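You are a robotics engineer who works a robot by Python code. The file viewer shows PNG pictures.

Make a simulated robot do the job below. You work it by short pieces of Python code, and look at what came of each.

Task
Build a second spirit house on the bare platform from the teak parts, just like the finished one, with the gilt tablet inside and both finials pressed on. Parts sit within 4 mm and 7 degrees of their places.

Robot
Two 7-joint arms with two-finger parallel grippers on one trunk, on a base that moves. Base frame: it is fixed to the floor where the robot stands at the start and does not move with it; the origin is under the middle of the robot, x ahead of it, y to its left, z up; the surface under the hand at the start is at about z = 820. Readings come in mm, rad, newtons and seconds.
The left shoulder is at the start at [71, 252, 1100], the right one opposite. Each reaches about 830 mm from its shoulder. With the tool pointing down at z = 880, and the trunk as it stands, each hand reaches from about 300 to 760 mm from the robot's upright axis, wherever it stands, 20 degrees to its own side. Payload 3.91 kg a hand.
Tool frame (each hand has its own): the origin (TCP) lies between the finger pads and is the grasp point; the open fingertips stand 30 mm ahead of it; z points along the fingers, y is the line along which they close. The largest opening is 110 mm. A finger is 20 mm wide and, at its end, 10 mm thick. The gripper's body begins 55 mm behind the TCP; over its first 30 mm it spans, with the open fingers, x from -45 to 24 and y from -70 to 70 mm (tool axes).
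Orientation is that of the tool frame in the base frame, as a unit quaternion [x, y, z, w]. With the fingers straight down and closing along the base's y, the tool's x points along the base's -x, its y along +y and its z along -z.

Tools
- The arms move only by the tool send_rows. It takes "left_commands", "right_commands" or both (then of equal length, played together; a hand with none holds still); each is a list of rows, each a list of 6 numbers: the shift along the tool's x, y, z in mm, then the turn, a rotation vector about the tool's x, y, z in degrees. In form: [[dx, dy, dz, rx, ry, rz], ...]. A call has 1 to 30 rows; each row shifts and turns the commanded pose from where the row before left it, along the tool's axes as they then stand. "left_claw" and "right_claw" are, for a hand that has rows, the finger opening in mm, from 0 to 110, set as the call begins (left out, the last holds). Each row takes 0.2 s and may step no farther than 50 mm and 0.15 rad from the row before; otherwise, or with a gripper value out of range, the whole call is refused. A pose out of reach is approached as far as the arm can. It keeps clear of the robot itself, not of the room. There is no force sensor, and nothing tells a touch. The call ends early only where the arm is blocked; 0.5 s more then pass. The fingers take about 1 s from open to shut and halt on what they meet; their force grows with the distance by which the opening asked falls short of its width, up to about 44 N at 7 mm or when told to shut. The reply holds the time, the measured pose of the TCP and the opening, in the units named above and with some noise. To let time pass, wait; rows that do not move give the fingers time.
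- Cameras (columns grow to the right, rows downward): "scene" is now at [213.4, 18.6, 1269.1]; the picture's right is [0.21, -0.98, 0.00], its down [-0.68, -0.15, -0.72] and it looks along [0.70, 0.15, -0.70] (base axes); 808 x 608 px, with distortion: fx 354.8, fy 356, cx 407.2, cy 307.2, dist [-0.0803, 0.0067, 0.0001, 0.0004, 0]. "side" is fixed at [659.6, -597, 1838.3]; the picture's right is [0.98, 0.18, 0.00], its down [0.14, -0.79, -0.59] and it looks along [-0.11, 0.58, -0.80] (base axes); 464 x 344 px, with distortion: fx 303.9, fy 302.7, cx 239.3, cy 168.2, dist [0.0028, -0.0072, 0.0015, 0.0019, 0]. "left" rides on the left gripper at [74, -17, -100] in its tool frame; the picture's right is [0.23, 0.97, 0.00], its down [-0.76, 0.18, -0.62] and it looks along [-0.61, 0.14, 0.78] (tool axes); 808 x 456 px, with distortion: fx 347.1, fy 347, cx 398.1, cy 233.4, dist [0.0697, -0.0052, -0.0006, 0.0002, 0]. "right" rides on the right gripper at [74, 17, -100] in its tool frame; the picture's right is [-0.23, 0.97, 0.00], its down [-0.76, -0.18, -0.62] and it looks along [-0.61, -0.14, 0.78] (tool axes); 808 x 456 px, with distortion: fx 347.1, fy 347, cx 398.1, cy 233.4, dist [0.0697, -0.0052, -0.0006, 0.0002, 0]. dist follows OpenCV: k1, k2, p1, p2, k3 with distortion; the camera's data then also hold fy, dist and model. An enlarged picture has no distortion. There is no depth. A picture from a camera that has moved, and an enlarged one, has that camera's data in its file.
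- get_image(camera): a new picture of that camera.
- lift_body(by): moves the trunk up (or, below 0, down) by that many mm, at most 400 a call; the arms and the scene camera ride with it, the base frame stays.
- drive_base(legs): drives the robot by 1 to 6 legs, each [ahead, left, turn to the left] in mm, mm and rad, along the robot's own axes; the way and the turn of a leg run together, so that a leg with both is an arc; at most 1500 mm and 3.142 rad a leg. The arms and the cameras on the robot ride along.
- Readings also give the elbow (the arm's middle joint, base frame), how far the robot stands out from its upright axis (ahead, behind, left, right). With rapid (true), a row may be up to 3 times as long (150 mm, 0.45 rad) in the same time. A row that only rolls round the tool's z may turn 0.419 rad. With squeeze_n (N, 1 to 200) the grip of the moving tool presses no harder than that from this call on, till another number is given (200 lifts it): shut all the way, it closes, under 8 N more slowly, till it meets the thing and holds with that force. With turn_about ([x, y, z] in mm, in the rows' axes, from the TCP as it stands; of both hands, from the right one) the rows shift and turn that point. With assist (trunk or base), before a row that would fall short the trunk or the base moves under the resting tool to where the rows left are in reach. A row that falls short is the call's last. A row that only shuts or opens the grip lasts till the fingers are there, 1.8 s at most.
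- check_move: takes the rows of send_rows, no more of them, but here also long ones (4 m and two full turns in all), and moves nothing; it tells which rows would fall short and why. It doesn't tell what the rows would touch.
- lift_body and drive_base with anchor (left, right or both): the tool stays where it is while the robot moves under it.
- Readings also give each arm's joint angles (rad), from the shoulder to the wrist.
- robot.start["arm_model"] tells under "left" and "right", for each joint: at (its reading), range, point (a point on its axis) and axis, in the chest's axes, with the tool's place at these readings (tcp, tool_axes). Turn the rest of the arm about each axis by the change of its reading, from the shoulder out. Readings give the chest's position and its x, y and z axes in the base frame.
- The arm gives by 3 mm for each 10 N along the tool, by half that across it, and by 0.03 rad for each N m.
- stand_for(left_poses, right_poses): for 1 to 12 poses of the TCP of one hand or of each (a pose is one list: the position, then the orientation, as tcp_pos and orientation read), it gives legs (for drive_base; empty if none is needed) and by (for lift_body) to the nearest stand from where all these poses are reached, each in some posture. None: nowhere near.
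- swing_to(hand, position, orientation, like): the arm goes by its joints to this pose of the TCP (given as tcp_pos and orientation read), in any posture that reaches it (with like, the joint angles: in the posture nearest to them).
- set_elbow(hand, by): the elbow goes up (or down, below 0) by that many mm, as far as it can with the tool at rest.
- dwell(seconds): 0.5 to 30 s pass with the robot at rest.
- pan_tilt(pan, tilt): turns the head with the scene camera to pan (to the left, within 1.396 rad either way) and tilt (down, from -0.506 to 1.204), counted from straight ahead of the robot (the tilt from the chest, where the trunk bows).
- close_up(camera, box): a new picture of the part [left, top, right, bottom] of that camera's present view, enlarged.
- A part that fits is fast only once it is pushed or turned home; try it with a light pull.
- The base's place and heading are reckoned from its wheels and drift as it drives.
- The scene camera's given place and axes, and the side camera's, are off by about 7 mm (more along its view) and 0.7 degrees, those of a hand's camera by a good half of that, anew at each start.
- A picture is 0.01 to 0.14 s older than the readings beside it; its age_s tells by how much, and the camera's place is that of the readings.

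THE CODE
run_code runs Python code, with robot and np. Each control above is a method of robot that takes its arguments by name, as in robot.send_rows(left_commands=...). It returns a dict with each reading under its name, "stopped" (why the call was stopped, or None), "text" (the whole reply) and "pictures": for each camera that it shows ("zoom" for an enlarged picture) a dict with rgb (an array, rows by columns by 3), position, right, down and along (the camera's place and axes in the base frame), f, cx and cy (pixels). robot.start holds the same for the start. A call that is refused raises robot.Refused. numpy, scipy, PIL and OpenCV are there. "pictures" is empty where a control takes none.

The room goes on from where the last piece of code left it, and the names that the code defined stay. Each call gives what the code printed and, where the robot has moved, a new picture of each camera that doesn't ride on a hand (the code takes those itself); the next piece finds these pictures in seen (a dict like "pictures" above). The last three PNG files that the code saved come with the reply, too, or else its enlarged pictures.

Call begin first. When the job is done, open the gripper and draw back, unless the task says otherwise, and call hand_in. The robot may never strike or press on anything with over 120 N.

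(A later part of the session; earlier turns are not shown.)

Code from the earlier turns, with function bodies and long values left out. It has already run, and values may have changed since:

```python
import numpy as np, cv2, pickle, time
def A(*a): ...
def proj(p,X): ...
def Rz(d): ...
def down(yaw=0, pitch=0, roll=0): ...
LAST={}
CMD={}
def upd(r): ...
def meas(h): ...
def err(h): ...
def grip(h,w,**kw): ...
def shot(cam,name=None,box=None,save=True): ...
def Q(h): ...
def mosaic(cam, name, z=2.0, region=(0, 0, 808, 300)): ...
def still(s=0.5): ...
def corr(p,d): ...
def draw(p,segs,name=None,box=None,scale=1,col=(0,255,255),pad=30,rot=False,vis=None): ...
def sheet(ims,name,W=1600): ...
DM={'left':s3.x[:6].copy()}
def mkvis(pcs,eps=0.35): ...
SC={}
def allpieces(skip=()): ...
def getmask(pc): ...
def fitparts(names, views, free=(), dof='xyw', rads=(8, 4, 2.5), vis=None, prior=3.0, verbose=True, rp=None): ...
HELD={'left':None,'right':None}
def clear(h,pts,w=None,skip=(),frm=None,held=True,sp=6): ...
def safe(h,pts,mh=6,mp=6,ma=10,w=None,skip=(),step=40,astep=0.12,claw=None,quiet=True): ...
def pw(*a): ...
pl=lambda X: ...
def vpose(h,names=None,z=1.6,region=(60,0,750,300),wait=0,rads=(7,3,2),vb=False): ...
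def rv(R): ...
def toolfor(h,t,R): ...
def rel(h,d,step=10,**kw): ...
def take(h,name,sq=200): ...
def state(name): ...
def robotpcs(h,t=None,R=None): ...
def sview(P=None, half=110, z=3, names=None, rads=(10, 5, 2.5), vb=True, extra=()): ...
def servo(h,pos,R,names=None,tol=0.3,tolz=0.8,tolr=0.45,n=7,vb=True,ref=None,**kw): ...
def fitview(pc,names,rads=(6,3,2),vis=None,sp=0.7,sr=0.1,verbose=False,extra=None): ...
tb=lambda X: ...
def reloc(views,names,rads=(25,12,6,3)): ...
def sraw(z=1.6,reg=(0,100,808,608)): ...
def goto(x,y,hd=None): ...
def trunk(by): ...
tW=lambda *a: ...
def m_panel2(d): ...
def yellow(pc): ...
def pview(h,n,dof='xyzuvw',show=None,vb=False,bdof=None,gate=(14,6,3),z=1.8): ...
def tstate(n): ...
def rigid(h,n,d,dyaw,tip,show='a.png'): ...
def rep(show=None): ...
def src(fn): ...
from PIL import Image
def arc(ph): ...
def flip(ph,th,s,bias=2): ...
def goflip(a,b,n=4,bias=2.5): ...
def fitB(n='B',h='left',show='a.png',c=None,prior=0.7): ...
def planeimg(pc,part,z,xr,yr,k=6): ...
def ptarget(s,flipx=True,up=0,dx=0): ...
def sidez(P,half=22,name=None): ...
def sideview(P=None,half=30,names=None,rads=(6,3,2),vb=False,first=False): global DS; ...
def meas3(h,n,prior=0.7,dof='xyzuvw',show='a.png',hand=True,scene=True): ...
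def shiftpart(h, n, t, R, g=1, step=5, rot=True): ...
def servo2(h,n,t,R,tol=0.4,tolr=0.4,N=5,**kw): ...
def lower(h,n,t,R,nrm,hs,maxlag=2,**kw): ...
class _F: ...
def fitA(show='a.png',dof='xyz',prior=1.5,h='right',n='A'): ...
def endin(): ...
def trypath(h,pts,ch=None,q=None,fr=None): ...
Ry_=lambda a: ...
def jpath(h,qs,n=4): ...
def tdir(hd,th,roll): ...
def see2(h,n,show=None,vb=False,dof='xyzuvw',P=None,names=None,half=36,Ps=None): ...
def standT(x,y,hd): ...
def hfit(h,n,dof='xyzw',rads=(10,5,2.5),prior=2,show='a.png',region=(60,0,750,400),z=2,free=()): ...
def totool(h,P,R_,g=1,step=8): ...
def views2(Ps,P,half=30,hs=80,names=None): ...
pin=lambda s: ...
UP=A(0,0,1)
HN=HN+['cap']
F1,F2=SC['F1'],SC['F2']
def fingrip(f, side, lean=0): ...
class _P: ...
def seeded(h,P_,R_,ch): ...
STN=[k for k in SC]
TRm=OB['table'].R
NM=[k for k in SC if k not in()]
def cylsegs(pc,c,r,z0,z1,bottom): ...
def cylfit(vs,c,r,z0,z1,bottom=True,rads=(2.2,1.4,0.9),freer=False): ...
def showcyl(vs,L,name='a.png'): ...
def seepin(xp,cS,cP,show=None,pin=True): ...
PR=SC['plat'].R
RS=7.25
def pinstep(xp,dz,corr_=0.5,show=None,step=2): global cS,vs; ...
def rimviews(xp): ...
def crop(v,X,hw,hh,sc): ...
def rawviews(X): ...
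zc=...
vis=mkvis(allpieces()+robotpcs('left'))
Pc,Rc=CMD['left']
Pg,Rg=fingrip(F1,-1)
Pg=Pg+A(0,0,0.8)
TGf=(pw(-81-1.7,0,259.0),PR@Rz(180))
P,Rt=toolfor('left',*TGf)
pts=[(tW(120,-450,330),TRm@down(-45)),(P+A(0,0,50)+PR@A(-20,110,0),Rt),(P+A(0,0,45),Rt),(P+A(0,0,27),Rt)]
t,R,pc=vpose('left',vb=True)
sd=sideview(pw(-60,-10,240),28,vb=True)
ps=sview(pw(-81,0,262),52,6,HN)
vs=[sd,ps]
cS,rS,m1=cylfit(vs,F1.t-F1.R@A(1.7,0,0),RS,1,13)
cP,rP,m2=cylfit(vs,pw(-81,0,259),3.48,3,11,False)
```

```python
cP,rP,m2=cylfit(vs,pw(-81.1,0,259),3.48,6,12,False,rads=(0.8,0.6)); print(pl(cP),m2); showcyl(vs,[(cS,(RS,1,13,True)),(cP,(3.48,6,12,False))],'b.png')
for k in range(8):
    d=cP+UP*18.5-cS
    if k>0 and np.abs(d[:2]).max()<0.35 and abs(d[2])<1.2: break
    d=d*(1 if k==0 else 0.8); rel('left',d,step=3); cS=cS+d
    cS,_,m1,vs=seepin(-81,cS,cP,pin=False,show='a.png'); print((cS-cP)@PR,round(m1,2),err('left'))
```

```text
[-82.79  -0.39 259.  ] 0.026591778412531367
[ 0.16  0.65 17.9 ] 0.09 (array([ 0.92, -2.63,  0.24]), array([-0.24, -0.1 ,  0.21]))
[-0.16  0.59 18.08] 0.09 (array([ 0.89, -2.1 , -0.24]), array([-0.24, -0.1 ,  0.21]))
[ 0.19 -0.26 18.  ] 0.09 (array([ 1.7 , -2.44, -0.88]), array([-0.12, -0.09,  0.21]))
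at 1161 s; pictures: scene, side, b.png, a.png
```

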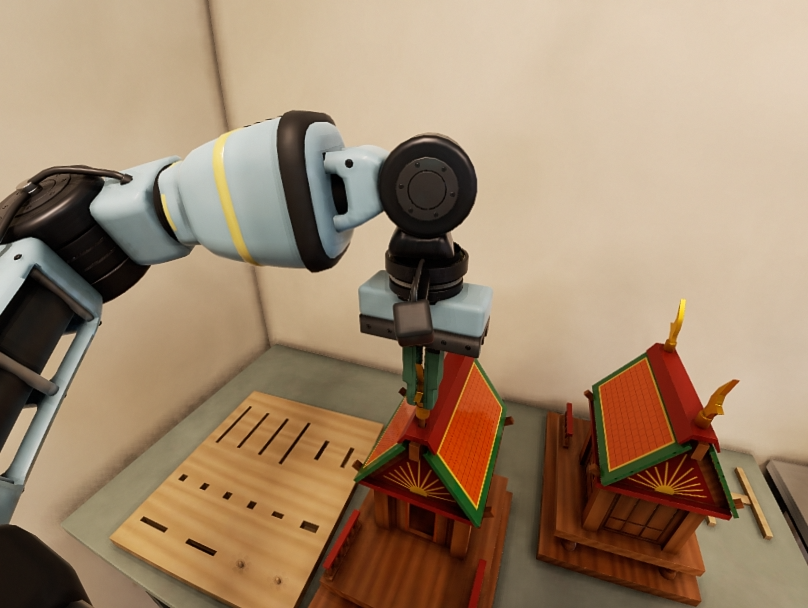

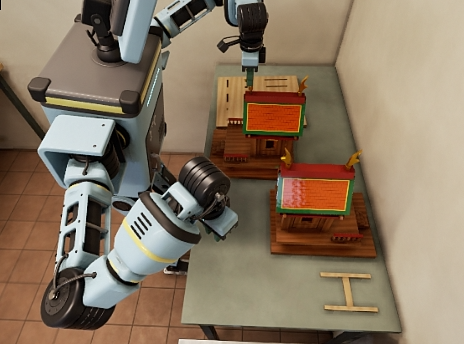

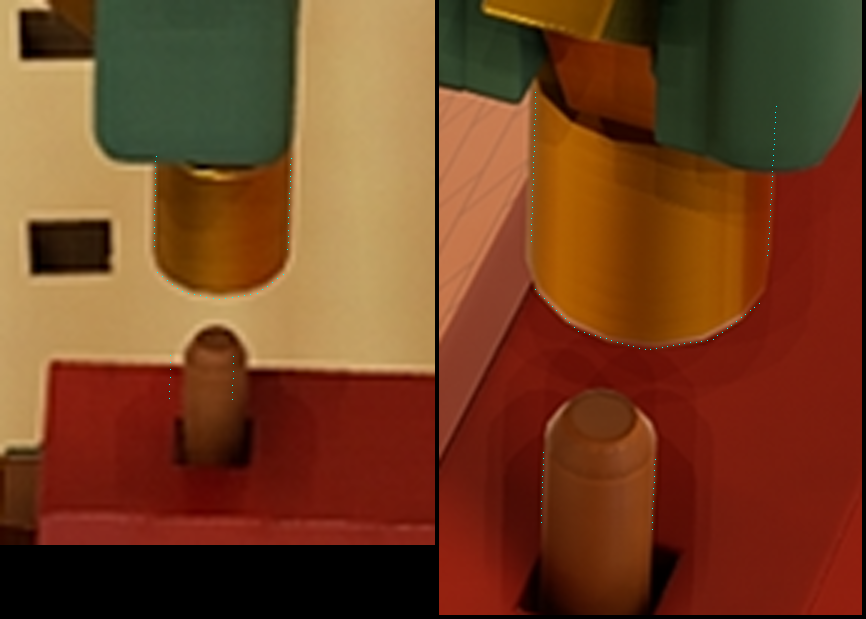

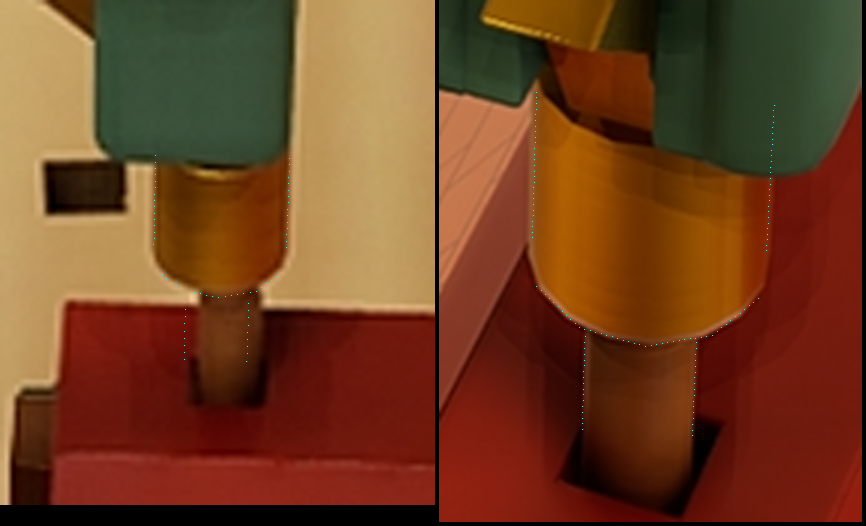

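```python
v_=cP-vs[1]['position']; v_[2]=0; cP=cP+v_*((-81.2-pl(cP)[0])/(v_@PR[:,0])); print(pl(cP))
for k in range(8):
    d=cP+UP*18.5-cS
    if k>0 and np.abs(d[:2]).max()<0.35 and abs(d[2])<1.2: break
    d=d*(1 if k==0 else 0.8); rel('left',d,step=3); cS=cS+d
    cS,_,m1,vs=seepin(-81,cS,cP,pin=False,show='a.png'); print((cS-cP)@PR,round(m1,2),err('left'))
```

```text
[-81.2    0.13 259.  ]
[ 0.14 -0.48 19.19] 0.11 (array([ 0.1 , -1.88, -0.78]), array([-0.12, -0.09,  0.21]))
[ 0.7  -0.14 18.8 ] 0.1 (array([ 0.35, -2.05, -0.43]), array([-0.12, -0.09,  0.21]))
[-0.71  0.45 17.86] 0.08 (array([ 0.82, -3.1 , -0.29]), array([-0.24, -0.1 ,  0.21]))
[-0.35 -0.49 17.84] 0.09 (array([ 0.21, -3.01, -0.4 ]), array([-0.12, -0.09,  0.21]))
[ 0.46 -0.1  18.96] 0.11 (array([ 0.38, -2.93, -1.02]), array([-0.12, -0.09,  0.21]))
[ 0.68 -0.11 18.77] 0.09 (array([ 0.75, -3.06, -0.55]), array([-0.12, -0.09,  0.21]))
[-0.48  0.65 18.43] 0.1 (array([ 1.  , -2.99, -0.14]), array([-0.12, -0.09,  0.21]))
[-0.47 -0.49 18.83] 0.1 (array([ 0.76, -3.62, -0.99]), array([-0.12, -0.09,  0.21]))
at 1165 s; pictures: scene, side, a.png
```

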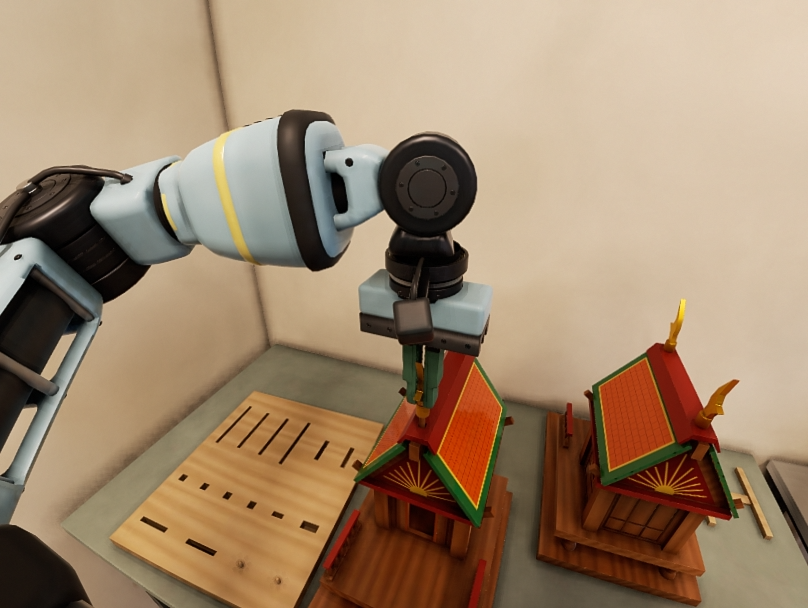

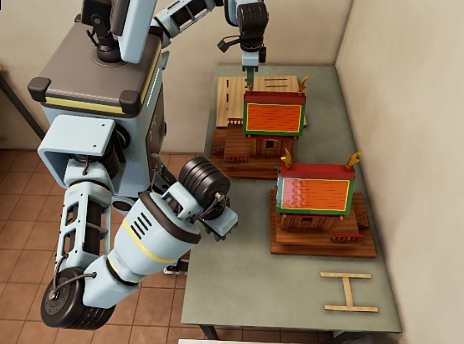

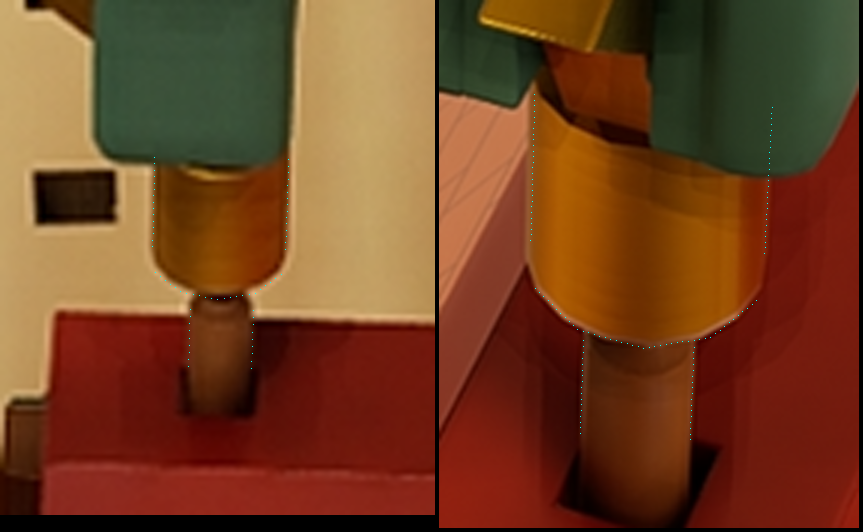

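```python
zc=(cS-cP)[2]
for dz in(3,3,3,3,3):
    zc-=dz; z=pinstep(-81,dz,corr_=0.4,show='a.png')
    if z-zc>2: print('lag'); break
zoff=z-zc-err('left')[0][2]; print(zc,zoff)
```

```text
socket [ 0.37  0.55 15.98] 0.07 err [ 0.63 -3.42  0.21] [-0.12 -0.09  0.21] 6.6
socket [ 0.4   0.52 13.17] 0.08 err [ 0.56 -1.47 -0.29] [-0.12 -0.09  0.21] 6.6
socket [-0.03  0.64  9.08] 0.09 err [ 0.22 -2.21 -1.59] [-0.24 -0.1   0.21] 6.6
socket [-0.05  0.56  7.13] 0.09 err [ 1.18 -2.26  0.01] [-0.12 -0.09  0.21] 6.6
socket [-0.02  0.19  3.55] 0.12 err [ 0.7  -2.49 -0.89] [-0.12 -0.09  0.21] 6.6
3.830832482886308 0.6095409759579979
at 1171 s; pictures: scene, side, a.png
```

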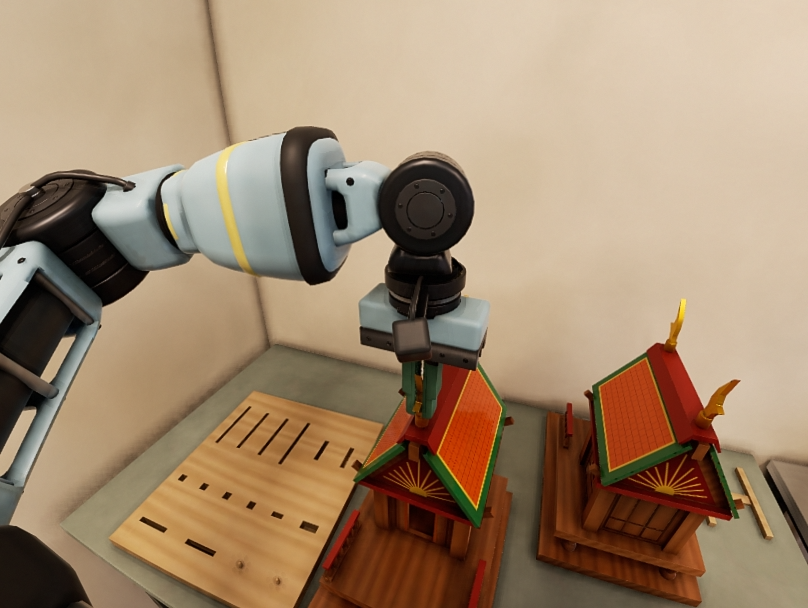

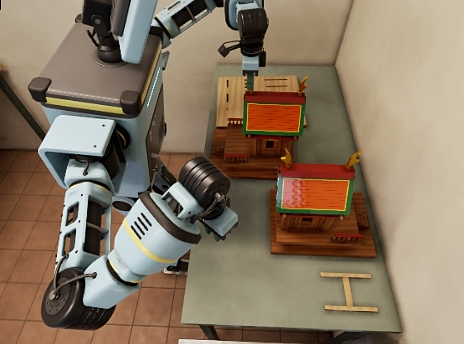

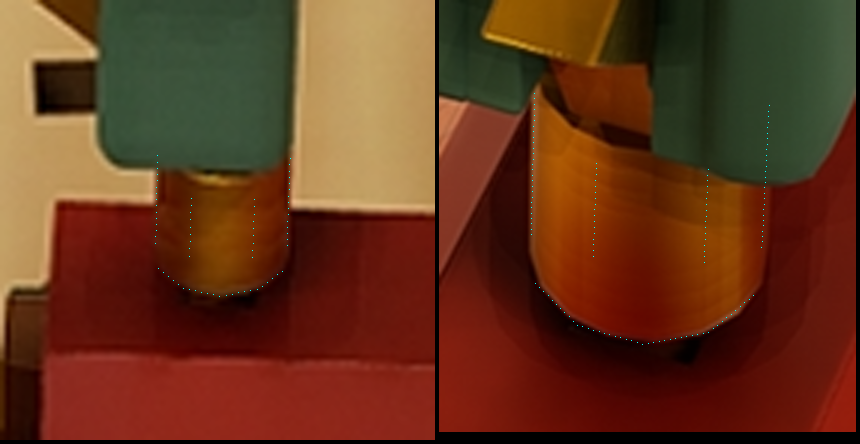

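```python
Xr=pw(-81,0,262); ims=[]
def zs(dz):
    global zc
    zc-=dz; rel('left',(0,0,-dz),step=1.5); still(0.6); e=err('left'); z=zc+e[0][2]+zoff; print('cmd',round(zc,1),'z',round(z,2),e[0]@PR,e[1]); return z
for dz in(3,3,3,3): zs(dz)
still(1.0); ims.append(rawviews(Xr))
zs(-4); z=zs(-3.5)
while z<1.6 and zc<5: z=zs(-1.3)
ims.append(rawviews(Xr))
Image.fromarray(np.vstack([np.hstack(a_) for a_ in ims])).save('a.png')
```

```text
cmd 0.8 z 2.35 [ 1.53 -2.28  0.91] [-0.12 -0.09  0.21]
cmd -2.2 z 0.75 [-0.15 -2.    2.31] [-0.13  0.03  0.21]
cmd -5.2 z 0.65 [ 0.24 -2.14  5.21] [-0.12 -0.09  0.21]
cmd -8.2 z -1.85 [-0.99 -2.31  5.71] [-0.11 -0.2   0.33]
cmd -4.2 z -1.45 [ 1.34 -2.16  2.11] [-0.24 -0.1   0.21]
cmd -0.7 z 0.15 [ 0.97 -1.92  0.21] [-0.24  0.02  0.33]
cmd 0.6 z 1.15 [ 0.18 -2.64 -0.09] [-0.24  0.02  0.33]
cmd 1.9 z 2.15 [ 1.54 -3.99 -0.39] [-0.25  0.13  0.33]
at 1182 s; pictures: scene, side, a.png
```

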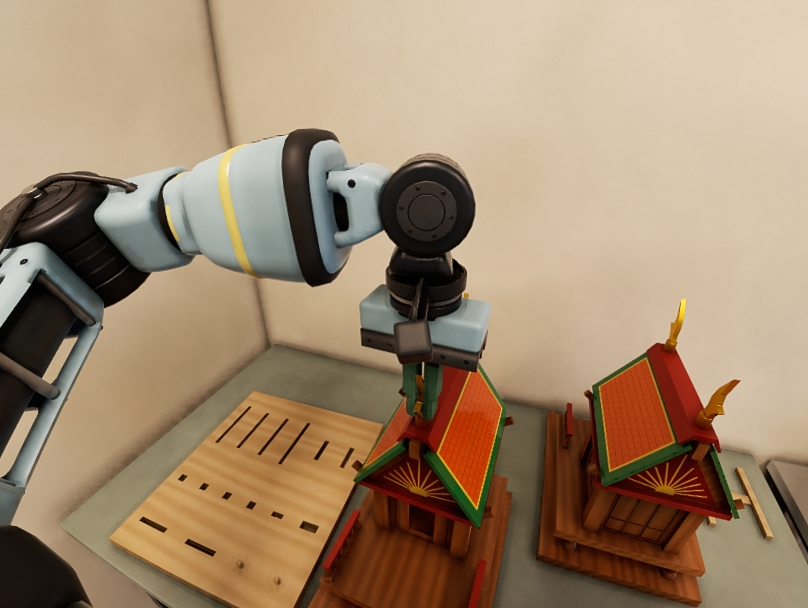

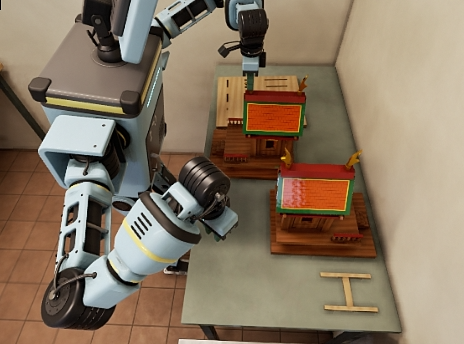

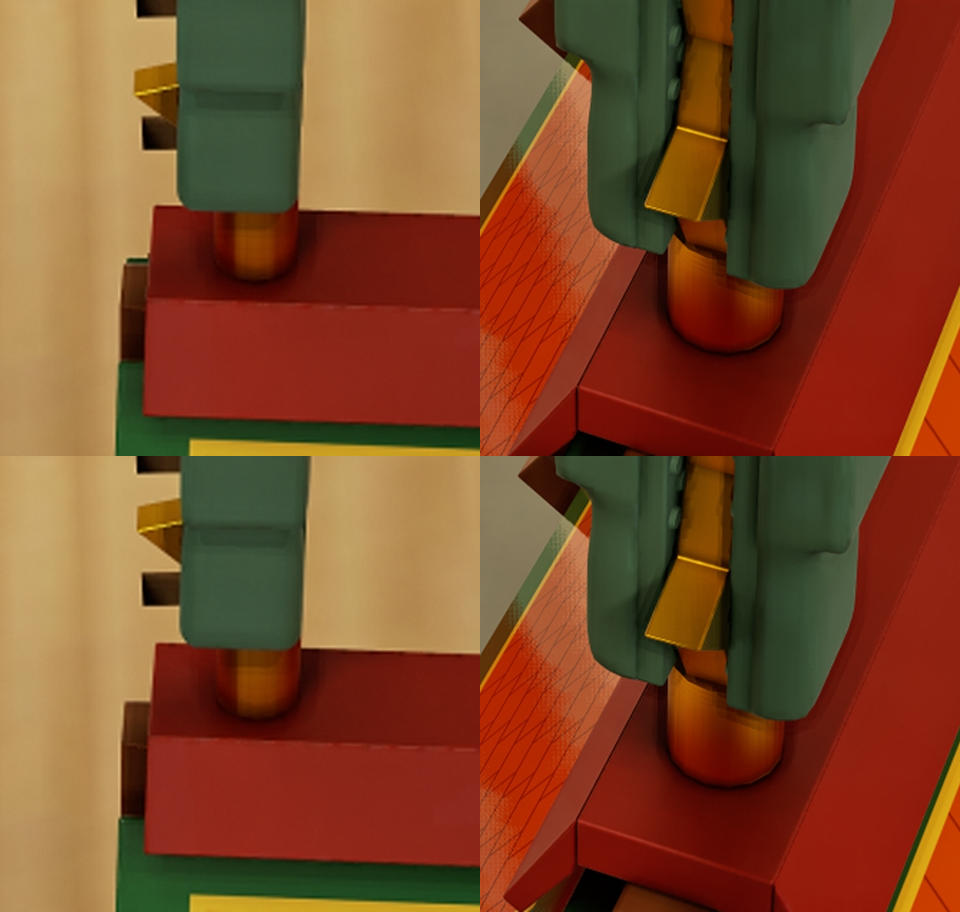

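```python
for dz in(2,2,2): zs(dz)
zs(-1.5); grip('left',26); HELD['left']=None; F1.t,F1.R=pw(-82.5,0,259),PR@Rz(180); still(0.5)
rel('left',(0,0,30),step=8); rel('left',(0,0,50),step=15); print(Q('left'))
Pc,Rc=CMD['left']; print(safe('left',[(Pc+PR@A(10,170,0),Rc)],step=25),tb(np.array(LAST['left_elbow'])))
sd=sideview(pw(0,-10,235),40); ps=sview(pw(-20,0,240),110,4,HN); vs=[sd,ps]; vis=mkvis(allpieces()+robotpcs('left'))
for n,dof in(('F1','xyzuvw'),('F2','xyzuvw'),('cap','xyzuvw'),('beam','xyzw'),('A','xyzuvw'),('B','xyzuvw')):
    fitparts([n],vs,[],dof,(4,2.5),vis=vis,prior=1 if n[0]=='F' else 0.5,verbose=False); print(n,*state(n))
sheet([draw(v,np.concatenate([SC[k].edges() for k in('F1','F2','cap','beam')]),box='auto' if v['cam']=='scene' else None,vis=vis,pad=60,scale=(1.6 if v['cam']=='side' else 1)) for v in vs],'a.png')
```

```text
cmd -0.1 z 0.85 [ 1.79 -3.62  0.31] [-0.24 -0.1   0.33]
cmd -2.1 z -0.75 [ 0.02 -2.32  0.71] [-0.24 -0.1   0.33]
cmd -4.1 z -1.65 [ 0.21 -2.44  1.81] [-0.13  0.03  0.21]
cmd -2.6 z -1.65 [ 0.21 -2.44  0.31] [-0.01  0.03  0.21]
left opening 25.7 err [ 0.77 -2.3  -1.49] [-0.01 -0.08  0.21] left joints allow a turn about the tool's z of: [4.363, -2.269]
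[ 2.28  0.53 -1.55  1.73  2.08 -1.76  1.24]
{'hand': (12.5, 'F1'), 'held': (99, None), 'arm': (42, None)} [   3.27 -261.61  548.33]
view [-1.   -1.1  -1.07 -0.01 -0.    0.15] n 973 med 0.21 in 0.92
F1 [-82.67  -0.16 258.35] [   0.2    -0.06 -179.48]
F2 [ 82.04   0.16 259.33] [-0.35  0.75  0.52]
cap [ -0.     0.17 258.85] [   0.48    0.12 -179.88]
beam [ -0.17   0.15 226.82] [  0.     0.   179.99]
A [ -0.16 -44.36 192.31] [54.66  0.02  0.03]
B [  0.34  44.58 191.72] [  54.82    0.03 -179.98]
at 1193 s; pictures: scene, side, a.png
```

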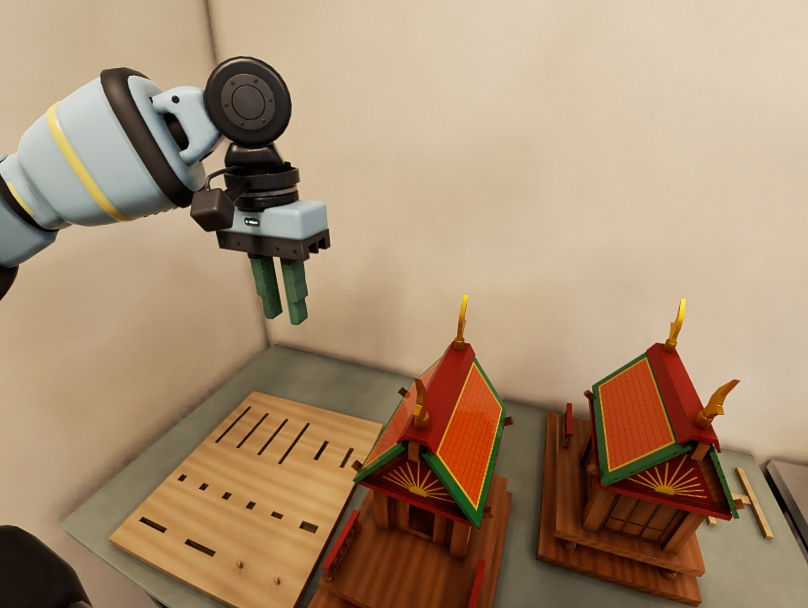

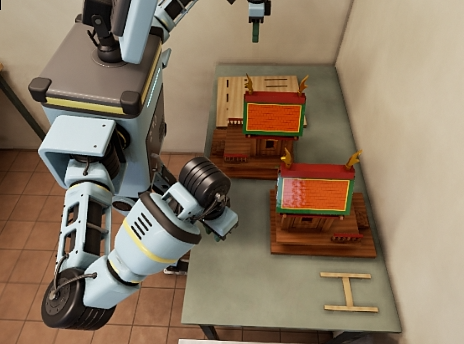

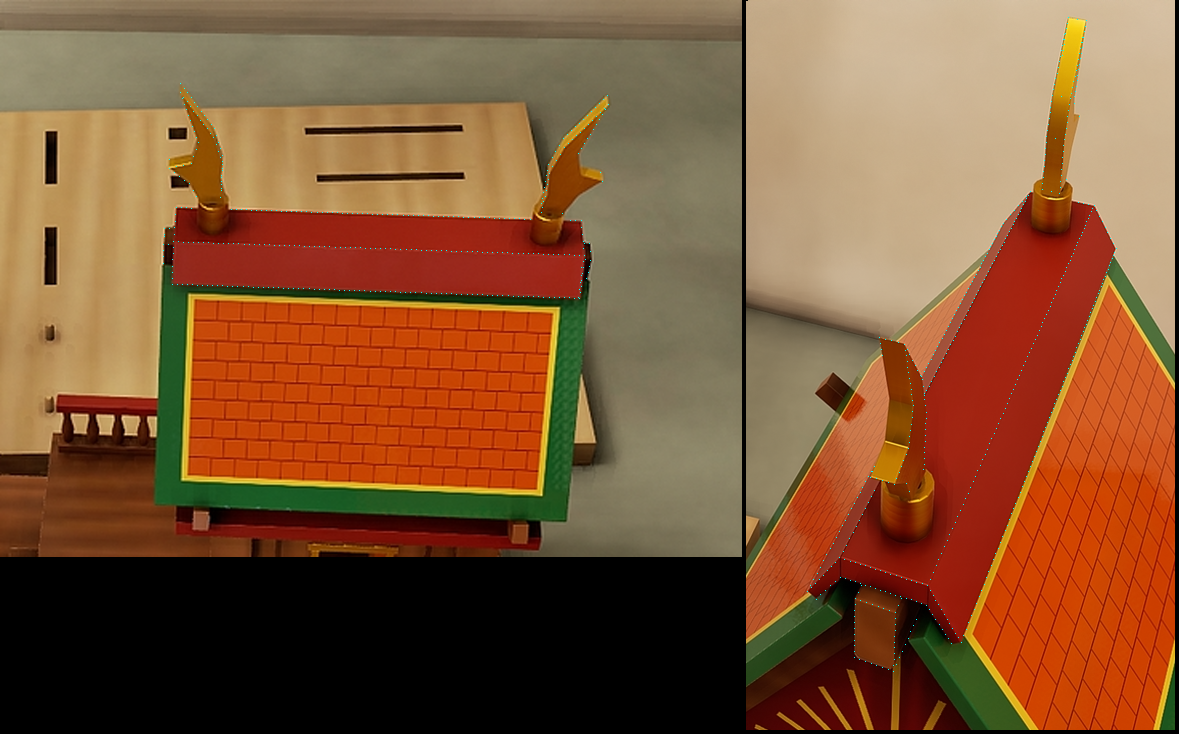

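```python
grip('left',80); grip('right',80)
bx,by,bh=standT(-520,-660,0); goto(bx,by); trunk(-200); upd(robot.pan_tilt(pan=0.0,tilt=0.05))
print(tb(meas('left')[0]),tb(meas('right')[0]))
reloc([sraw(1.6,(0,0,808,608))],STN)
ps=corr(mosaic('scene','stmp',4,tuple(np.r_[proj(corr(shot('scene'),DM['scene']),pw(-60,0,130))[0]-A(130,150),proj(corr(shot('scene'),DM['scene']),pw(-60,0,130))[0]+A(130,150)])),DM['scene']); getmask(ps)
Image.fromarray(ps['rgb']).save('a.png')
p=shot('side'); z=shot('side',box=[195,70,395,270]); Image.fromarray(z['rgb']).resize((1114,836),Image.BICUBIC).save('b.png')
```

```text
left opening 80.0 err [-0.02 -1.57 -1.69] [-0.13  0.03  0.21] left joints allow a turn about the tool's z of: [3.84, -2.443]
right opening 79.6 err [0.1 1.4 0.3] [-0.04 -0.16  0.  ] right joints allow a turn about the tool's z of: [3.142, -2.793]
drive None  [-157.2, 99.0, 0.136] table frame [-520.06 -659.37 -822.17] [-162.7, 98.8, 1252.1]
trunk None  [-302.0, 212.0] [-93.9, 108.4, 1053.0] [ 204.6  441.4 1085.4] [ 210.1 -258.2 1001.9]
[-115.23 -370.71  263.03] [ -205.26 -1063.62   178.63]
reloc [ 0.49  0.74 -1.07 -0.05] n 1626 med 0.58
reloc [ 0.26  0.11 -0.42 -0.02] n 1622 med 0.36
reloc [ 0.08 -0.02 -0.08 -0.  ] n 1606 med 0.28
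reloc [ 0.08  0.05 -0.08 -0.01] n 1573 med 0.27
Traceback (most recent call last):
  File "code202", line 5, in <module>
    ps=corr(mosaic('scene','stmp',4,tuple(np.r_[proj(corr(shot('scene'),DM['scene']),pw(-60,0,130))[0]-A(130,150),proj(corr(shot('scene'),DM['scene']),pw(-60,0,130))[0]+A(130,150)])),DM['scene']); getmask(ps)
            ~~~~~~^^^^^^^^^^^^^^^^^^^^^^^^^^^^^^^^^^^^^^^^^^^^^^^^^^^^^^^^^^^^^^^^^^^^^^^^^^^^^^^^^^^^^^^^^^^^^^^^^^^^^^^^^^^^^^^^^^^^^^^^^^^^^^^^^^^^^^^^^^^^^^^^^^^^^^^^^^^^^^^^^^^^
  File "code10", line 8, in mosaic
    tiles=[shot(cam,box=[x,y,x+w,y+h]) for x in xs for y in ys]
           ~~~~^^^^^^^^^^^^^^^^^^^^^^^
Refused: 618 is not a number from 0 to 608
at 1202 s; pictures: scene, side, 5612_zoom.png, 5615_zoom.png, 5616_zoom.png
```

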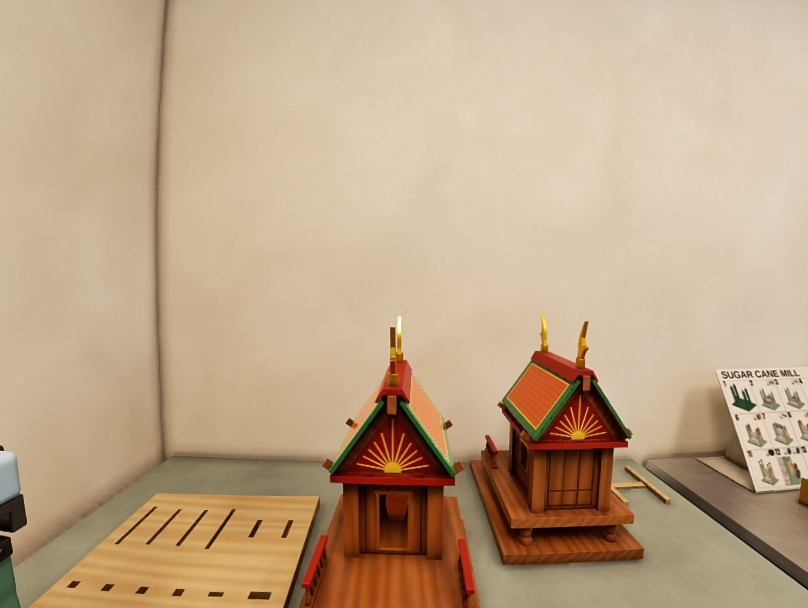

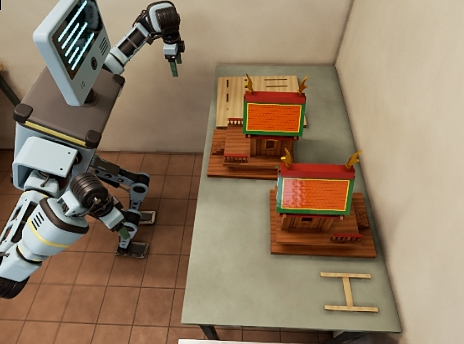

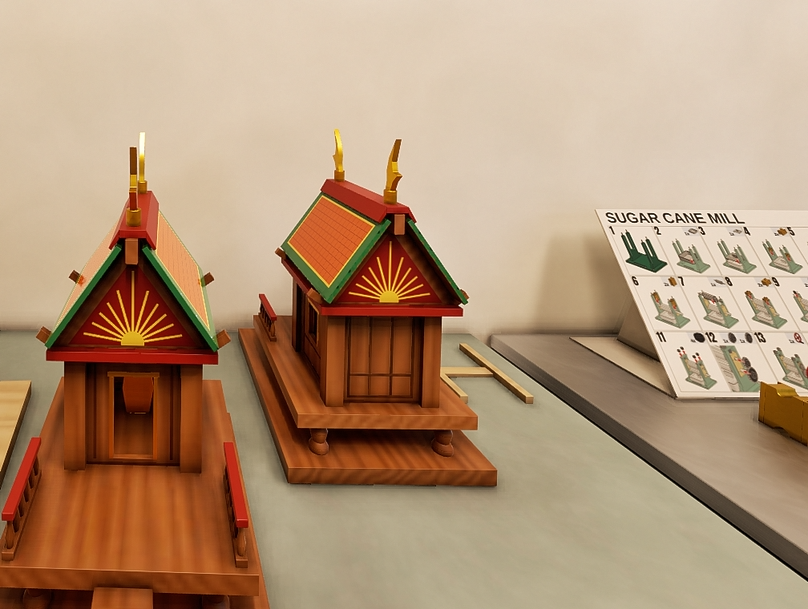

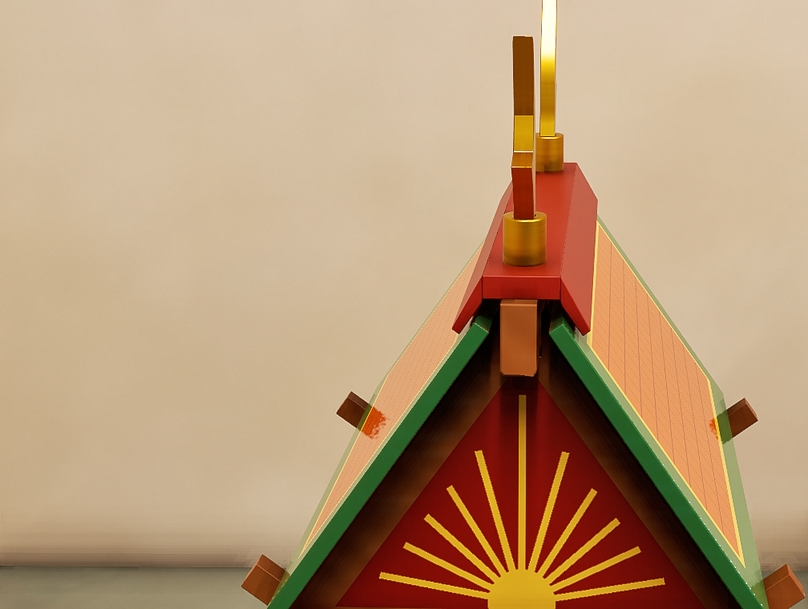

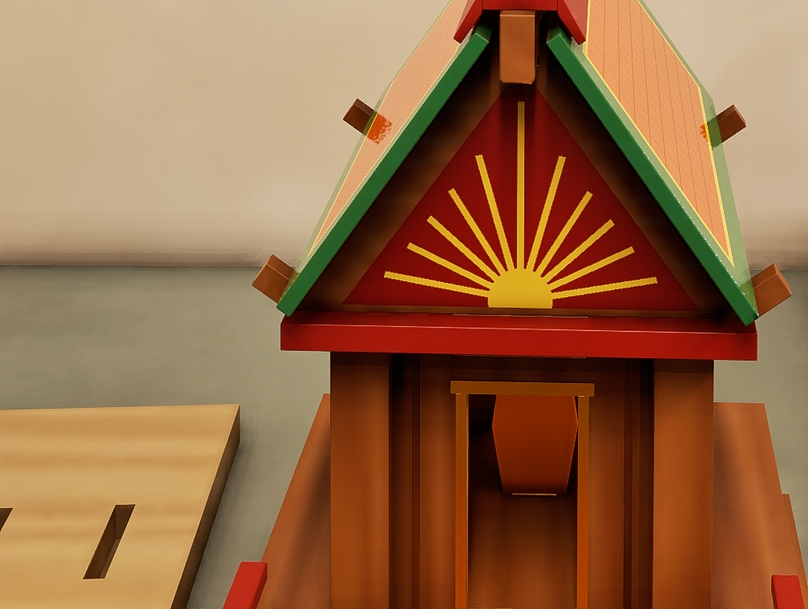

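```python
upd(robot.pan_tilt(pan=-0.05,tilt=0.35)); upd(robot.dwell(seconds=3))
u,v=proj(corr(shot('scene'),DM['scene']),pw(-90,0,90))[0]
ps=corr(mosaic('scene','stmp',3.5,(max(0,u-130),max(0,v-190),min(808,u+300),min(608,v+170))),DM['scene']); getmask(ps); vis=mkvis(allpieces())
ps,d=fitview(ps,['plat','tray','Mplat','MA','MB','Mcap'],(6,3,2),vis=vis,sp=2,sr=0.2,verbose=True)
sd=sideview(pw(-30,-20,110),62,names=['plat','tray','Mplat','MA','MB','Mcap'],first=True,vb=True)
for n in['P1','P2','P3','P4','W1','W2','W3','W4','T','S','R1','R2','PL','G1','G2','beam','A','B','cap','F1','F2','Mplat']:
    p=SC[n]; sv=(p.t.copy(),p.R.copy())
    try:
        s=fitparts([n],[ps,sd],[],'xyzw',(4,2.5),vis=vis,prior=1,verbose=False); print(n,len(s.fun)-4,'shift',((p.t-sv[0])@PR).round(1),'turn',rv(p.R@sv[1].T)[2].round(1),'at',state(n)[0].round(1))
    except Exception as ex: print(n,'not seen')
    p.t,p.R=sv
Image.fromarray(ps['rgb']).save('a.png')
z=shot('side',box=[185,65,405,265]); Image.fromarray(z['rgb']).resize((1114,836),Image.BICUBIC).save('b.png')
```

```text
view [-0.82  0.13 -0.6   0.   -0.03  0.04] n 850 med 0.23 in 0.93
view [-0.37  0.22  1.74 -0.   -0.08 -0.17] n 313 med 0.23 in 0.86
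view [-0.07  0.2   0.57 -0.01 -0.   -0.  ] n 314 med 0.19 in 0.98
P1 8 shift [ 0.4 -0.1  0. ] turn -0.0 at [ 65.4 -60.1   0. ]
P2 0 shift [0. 0. 0.] turn 0.0 at [65. 60.  0.]
P3 75 shift [-0.1  0.5 -0.1] turn 1.2 at [-65.1  60.5  -0.1]
P4 108 shift [ 0.2 -0.1  0. ] turn -0.4 at [-64.8 -60.1   0. ]
W1 8 shift [0.  0.3 0.3] turn 0.4 at [ -0.  -59.7  17.6]
W2 12 shift [ 0.4 -0.   0.5] turn 0.3 at [-64.6   0.   17.8]
W3 0 shift [0. 0. 0.] turn 0.0 at [65.  -0.  17.3]
W4 0 shift [0. 0. 0.] turn 0.0 at [-0.  60.  17.3]
T 0 shift [0. 0. 0.] turn 0.0 at [20.1 -0.2 -0.5]
S 207 shift [-0.1  0.1  0.4] turn -0.2 at [-208.1    0.1  -55.4]
R1 156 shift [ 0.5  0.3 -0.1] turn 0.0 at [-129.5  -96.7   -0.1]
R2 148 shift [-0.1  0.2  0.1] turn 0.0 at [-130.1   97.2    0.1]
PL 108 shift [0.3 0.2 0.3] turn -0.0 at [  0.3   0.2 125.3]
G1 26 shift [-0.3 -0.   0. ] turn 0.0 at [ 80.7  -0.  135. ]
G2 67 shift [-0.4 -0.   0.3] turn 0.3 at [-81.4  -0.  135.3]
beam 23 shift [0.6 0.2 0.5] turn 0.1 at [  0.4   0.3 227.3]
A 443 shift [ 0.2 -0.1  0.1] turn -0.1 at [  0.  -44.4 192.4]
B 220 shift [ 0.6 -0.   0.5] turn -0.1 at [  0.9  44.5 192.2]
cap 157 shift [ 0.5 -0.1  0.1] turn -0.0 at [  0.5   0.1 259. ]
F1 94 shift [ 0.2 -0.1  0.5] turn 0.5 at [-82.5  -0.3 258.8]
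F2 88 shift [ 0.4 -0.2 -0.2] turn 0.5 at [ 82.4  -0.  259.1]
Mplat 236 shift [ 1.2 -0.5 -0.4] turn 0.1 at [ 114.9 -304.9   -0.3]
at 1206 s; pictures: scene, side, a.png, b.png
```

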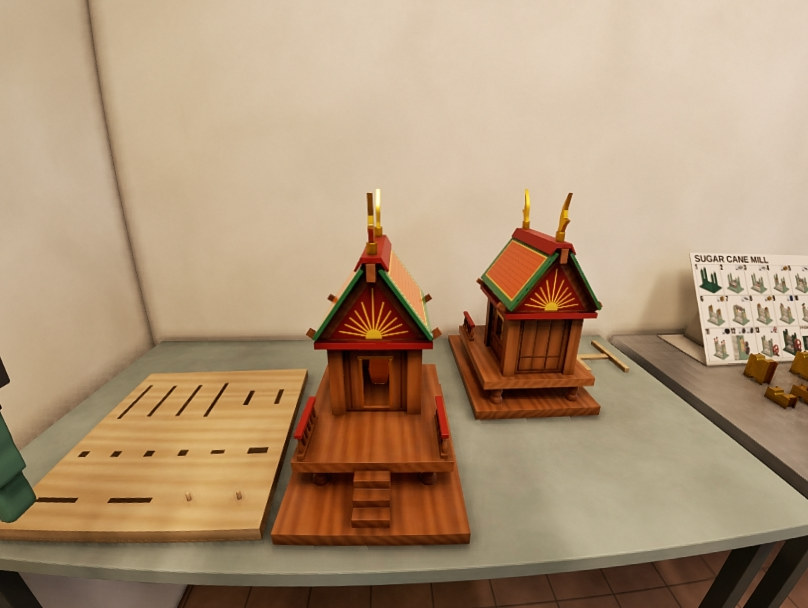

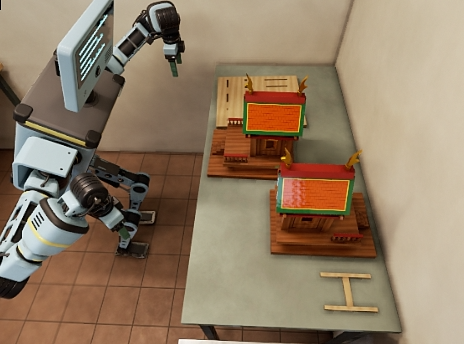

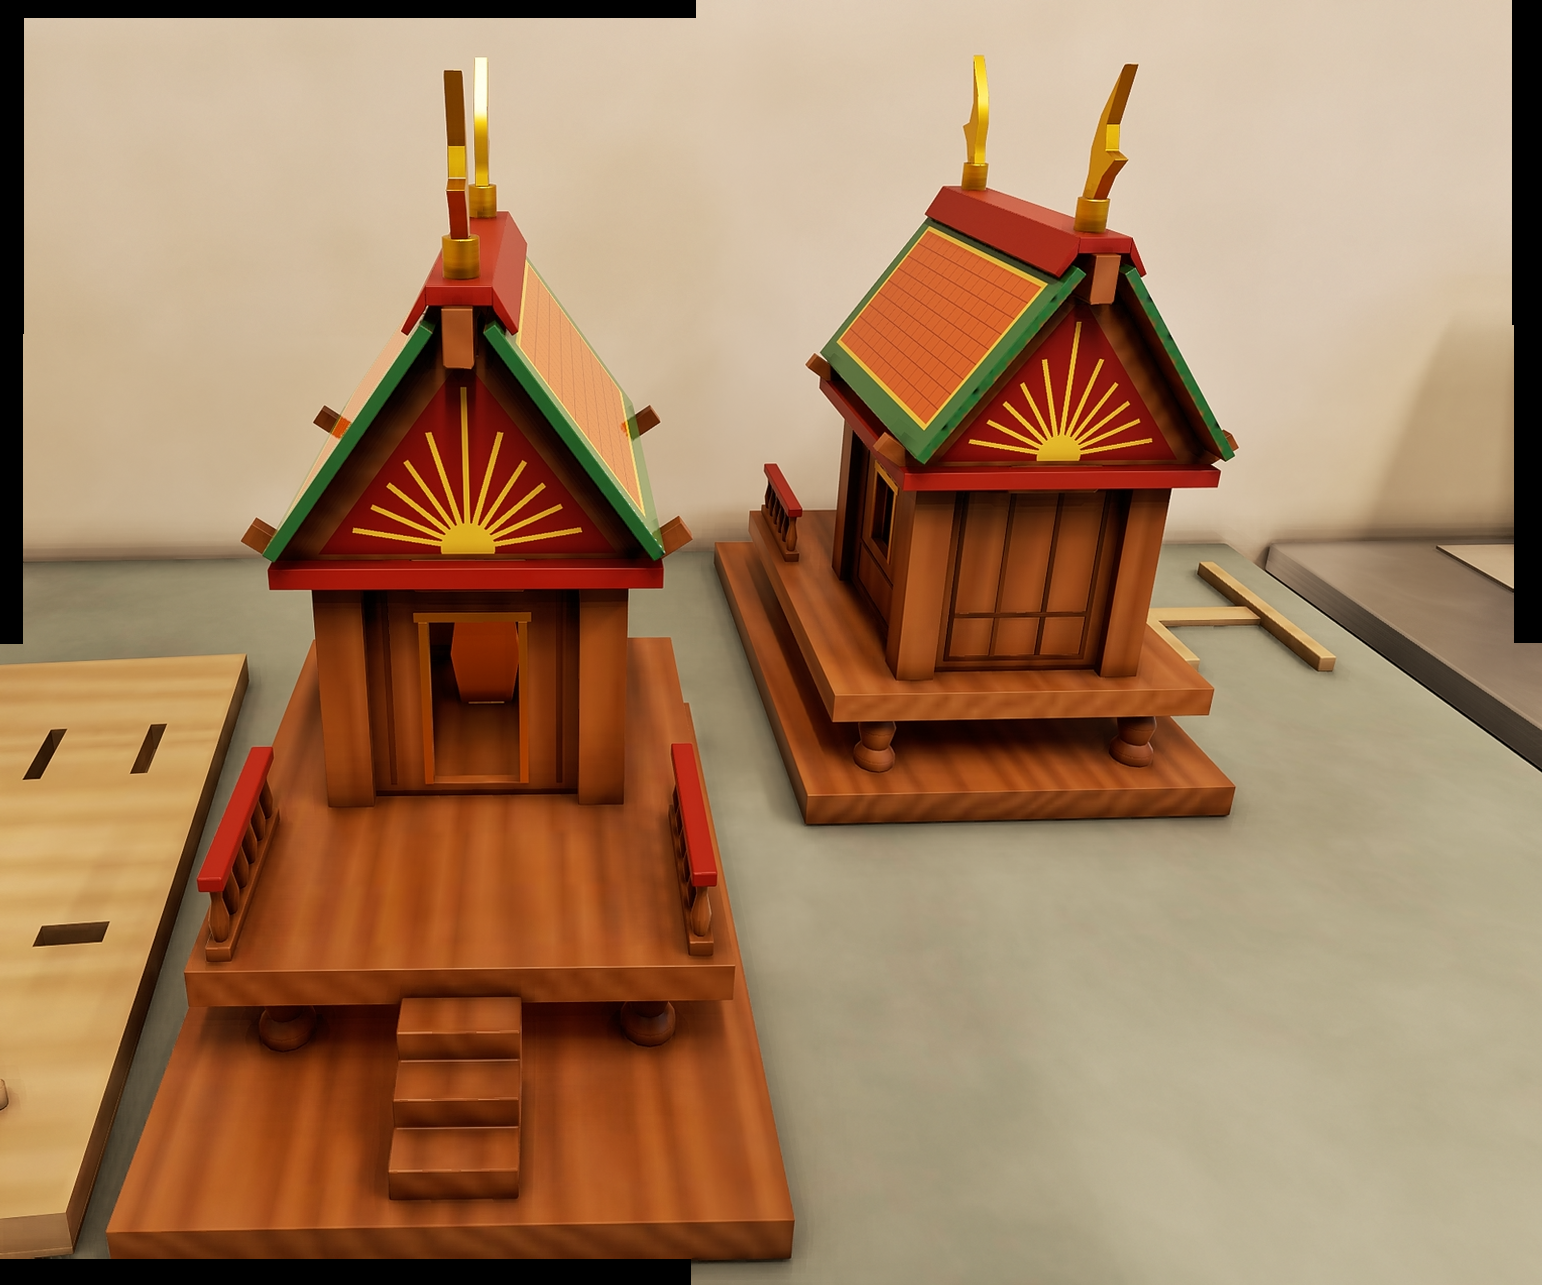

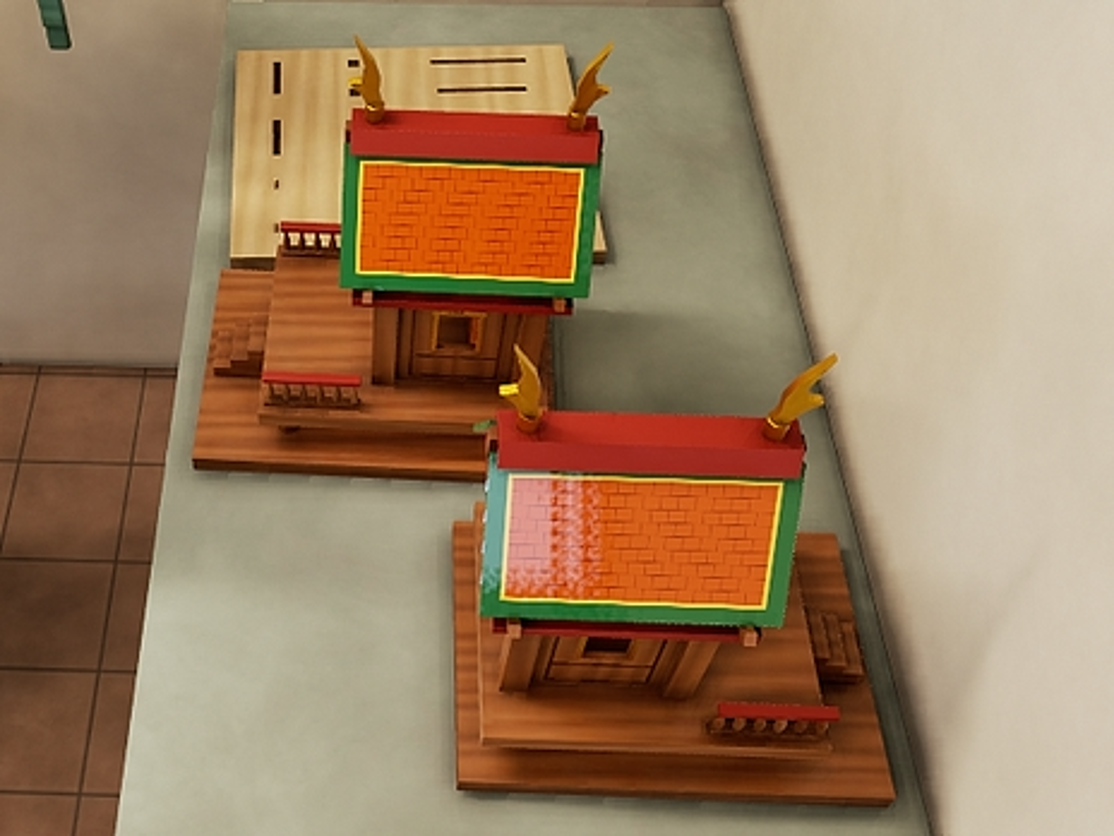

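Request:
hand_in()

```text
Handed in.
```

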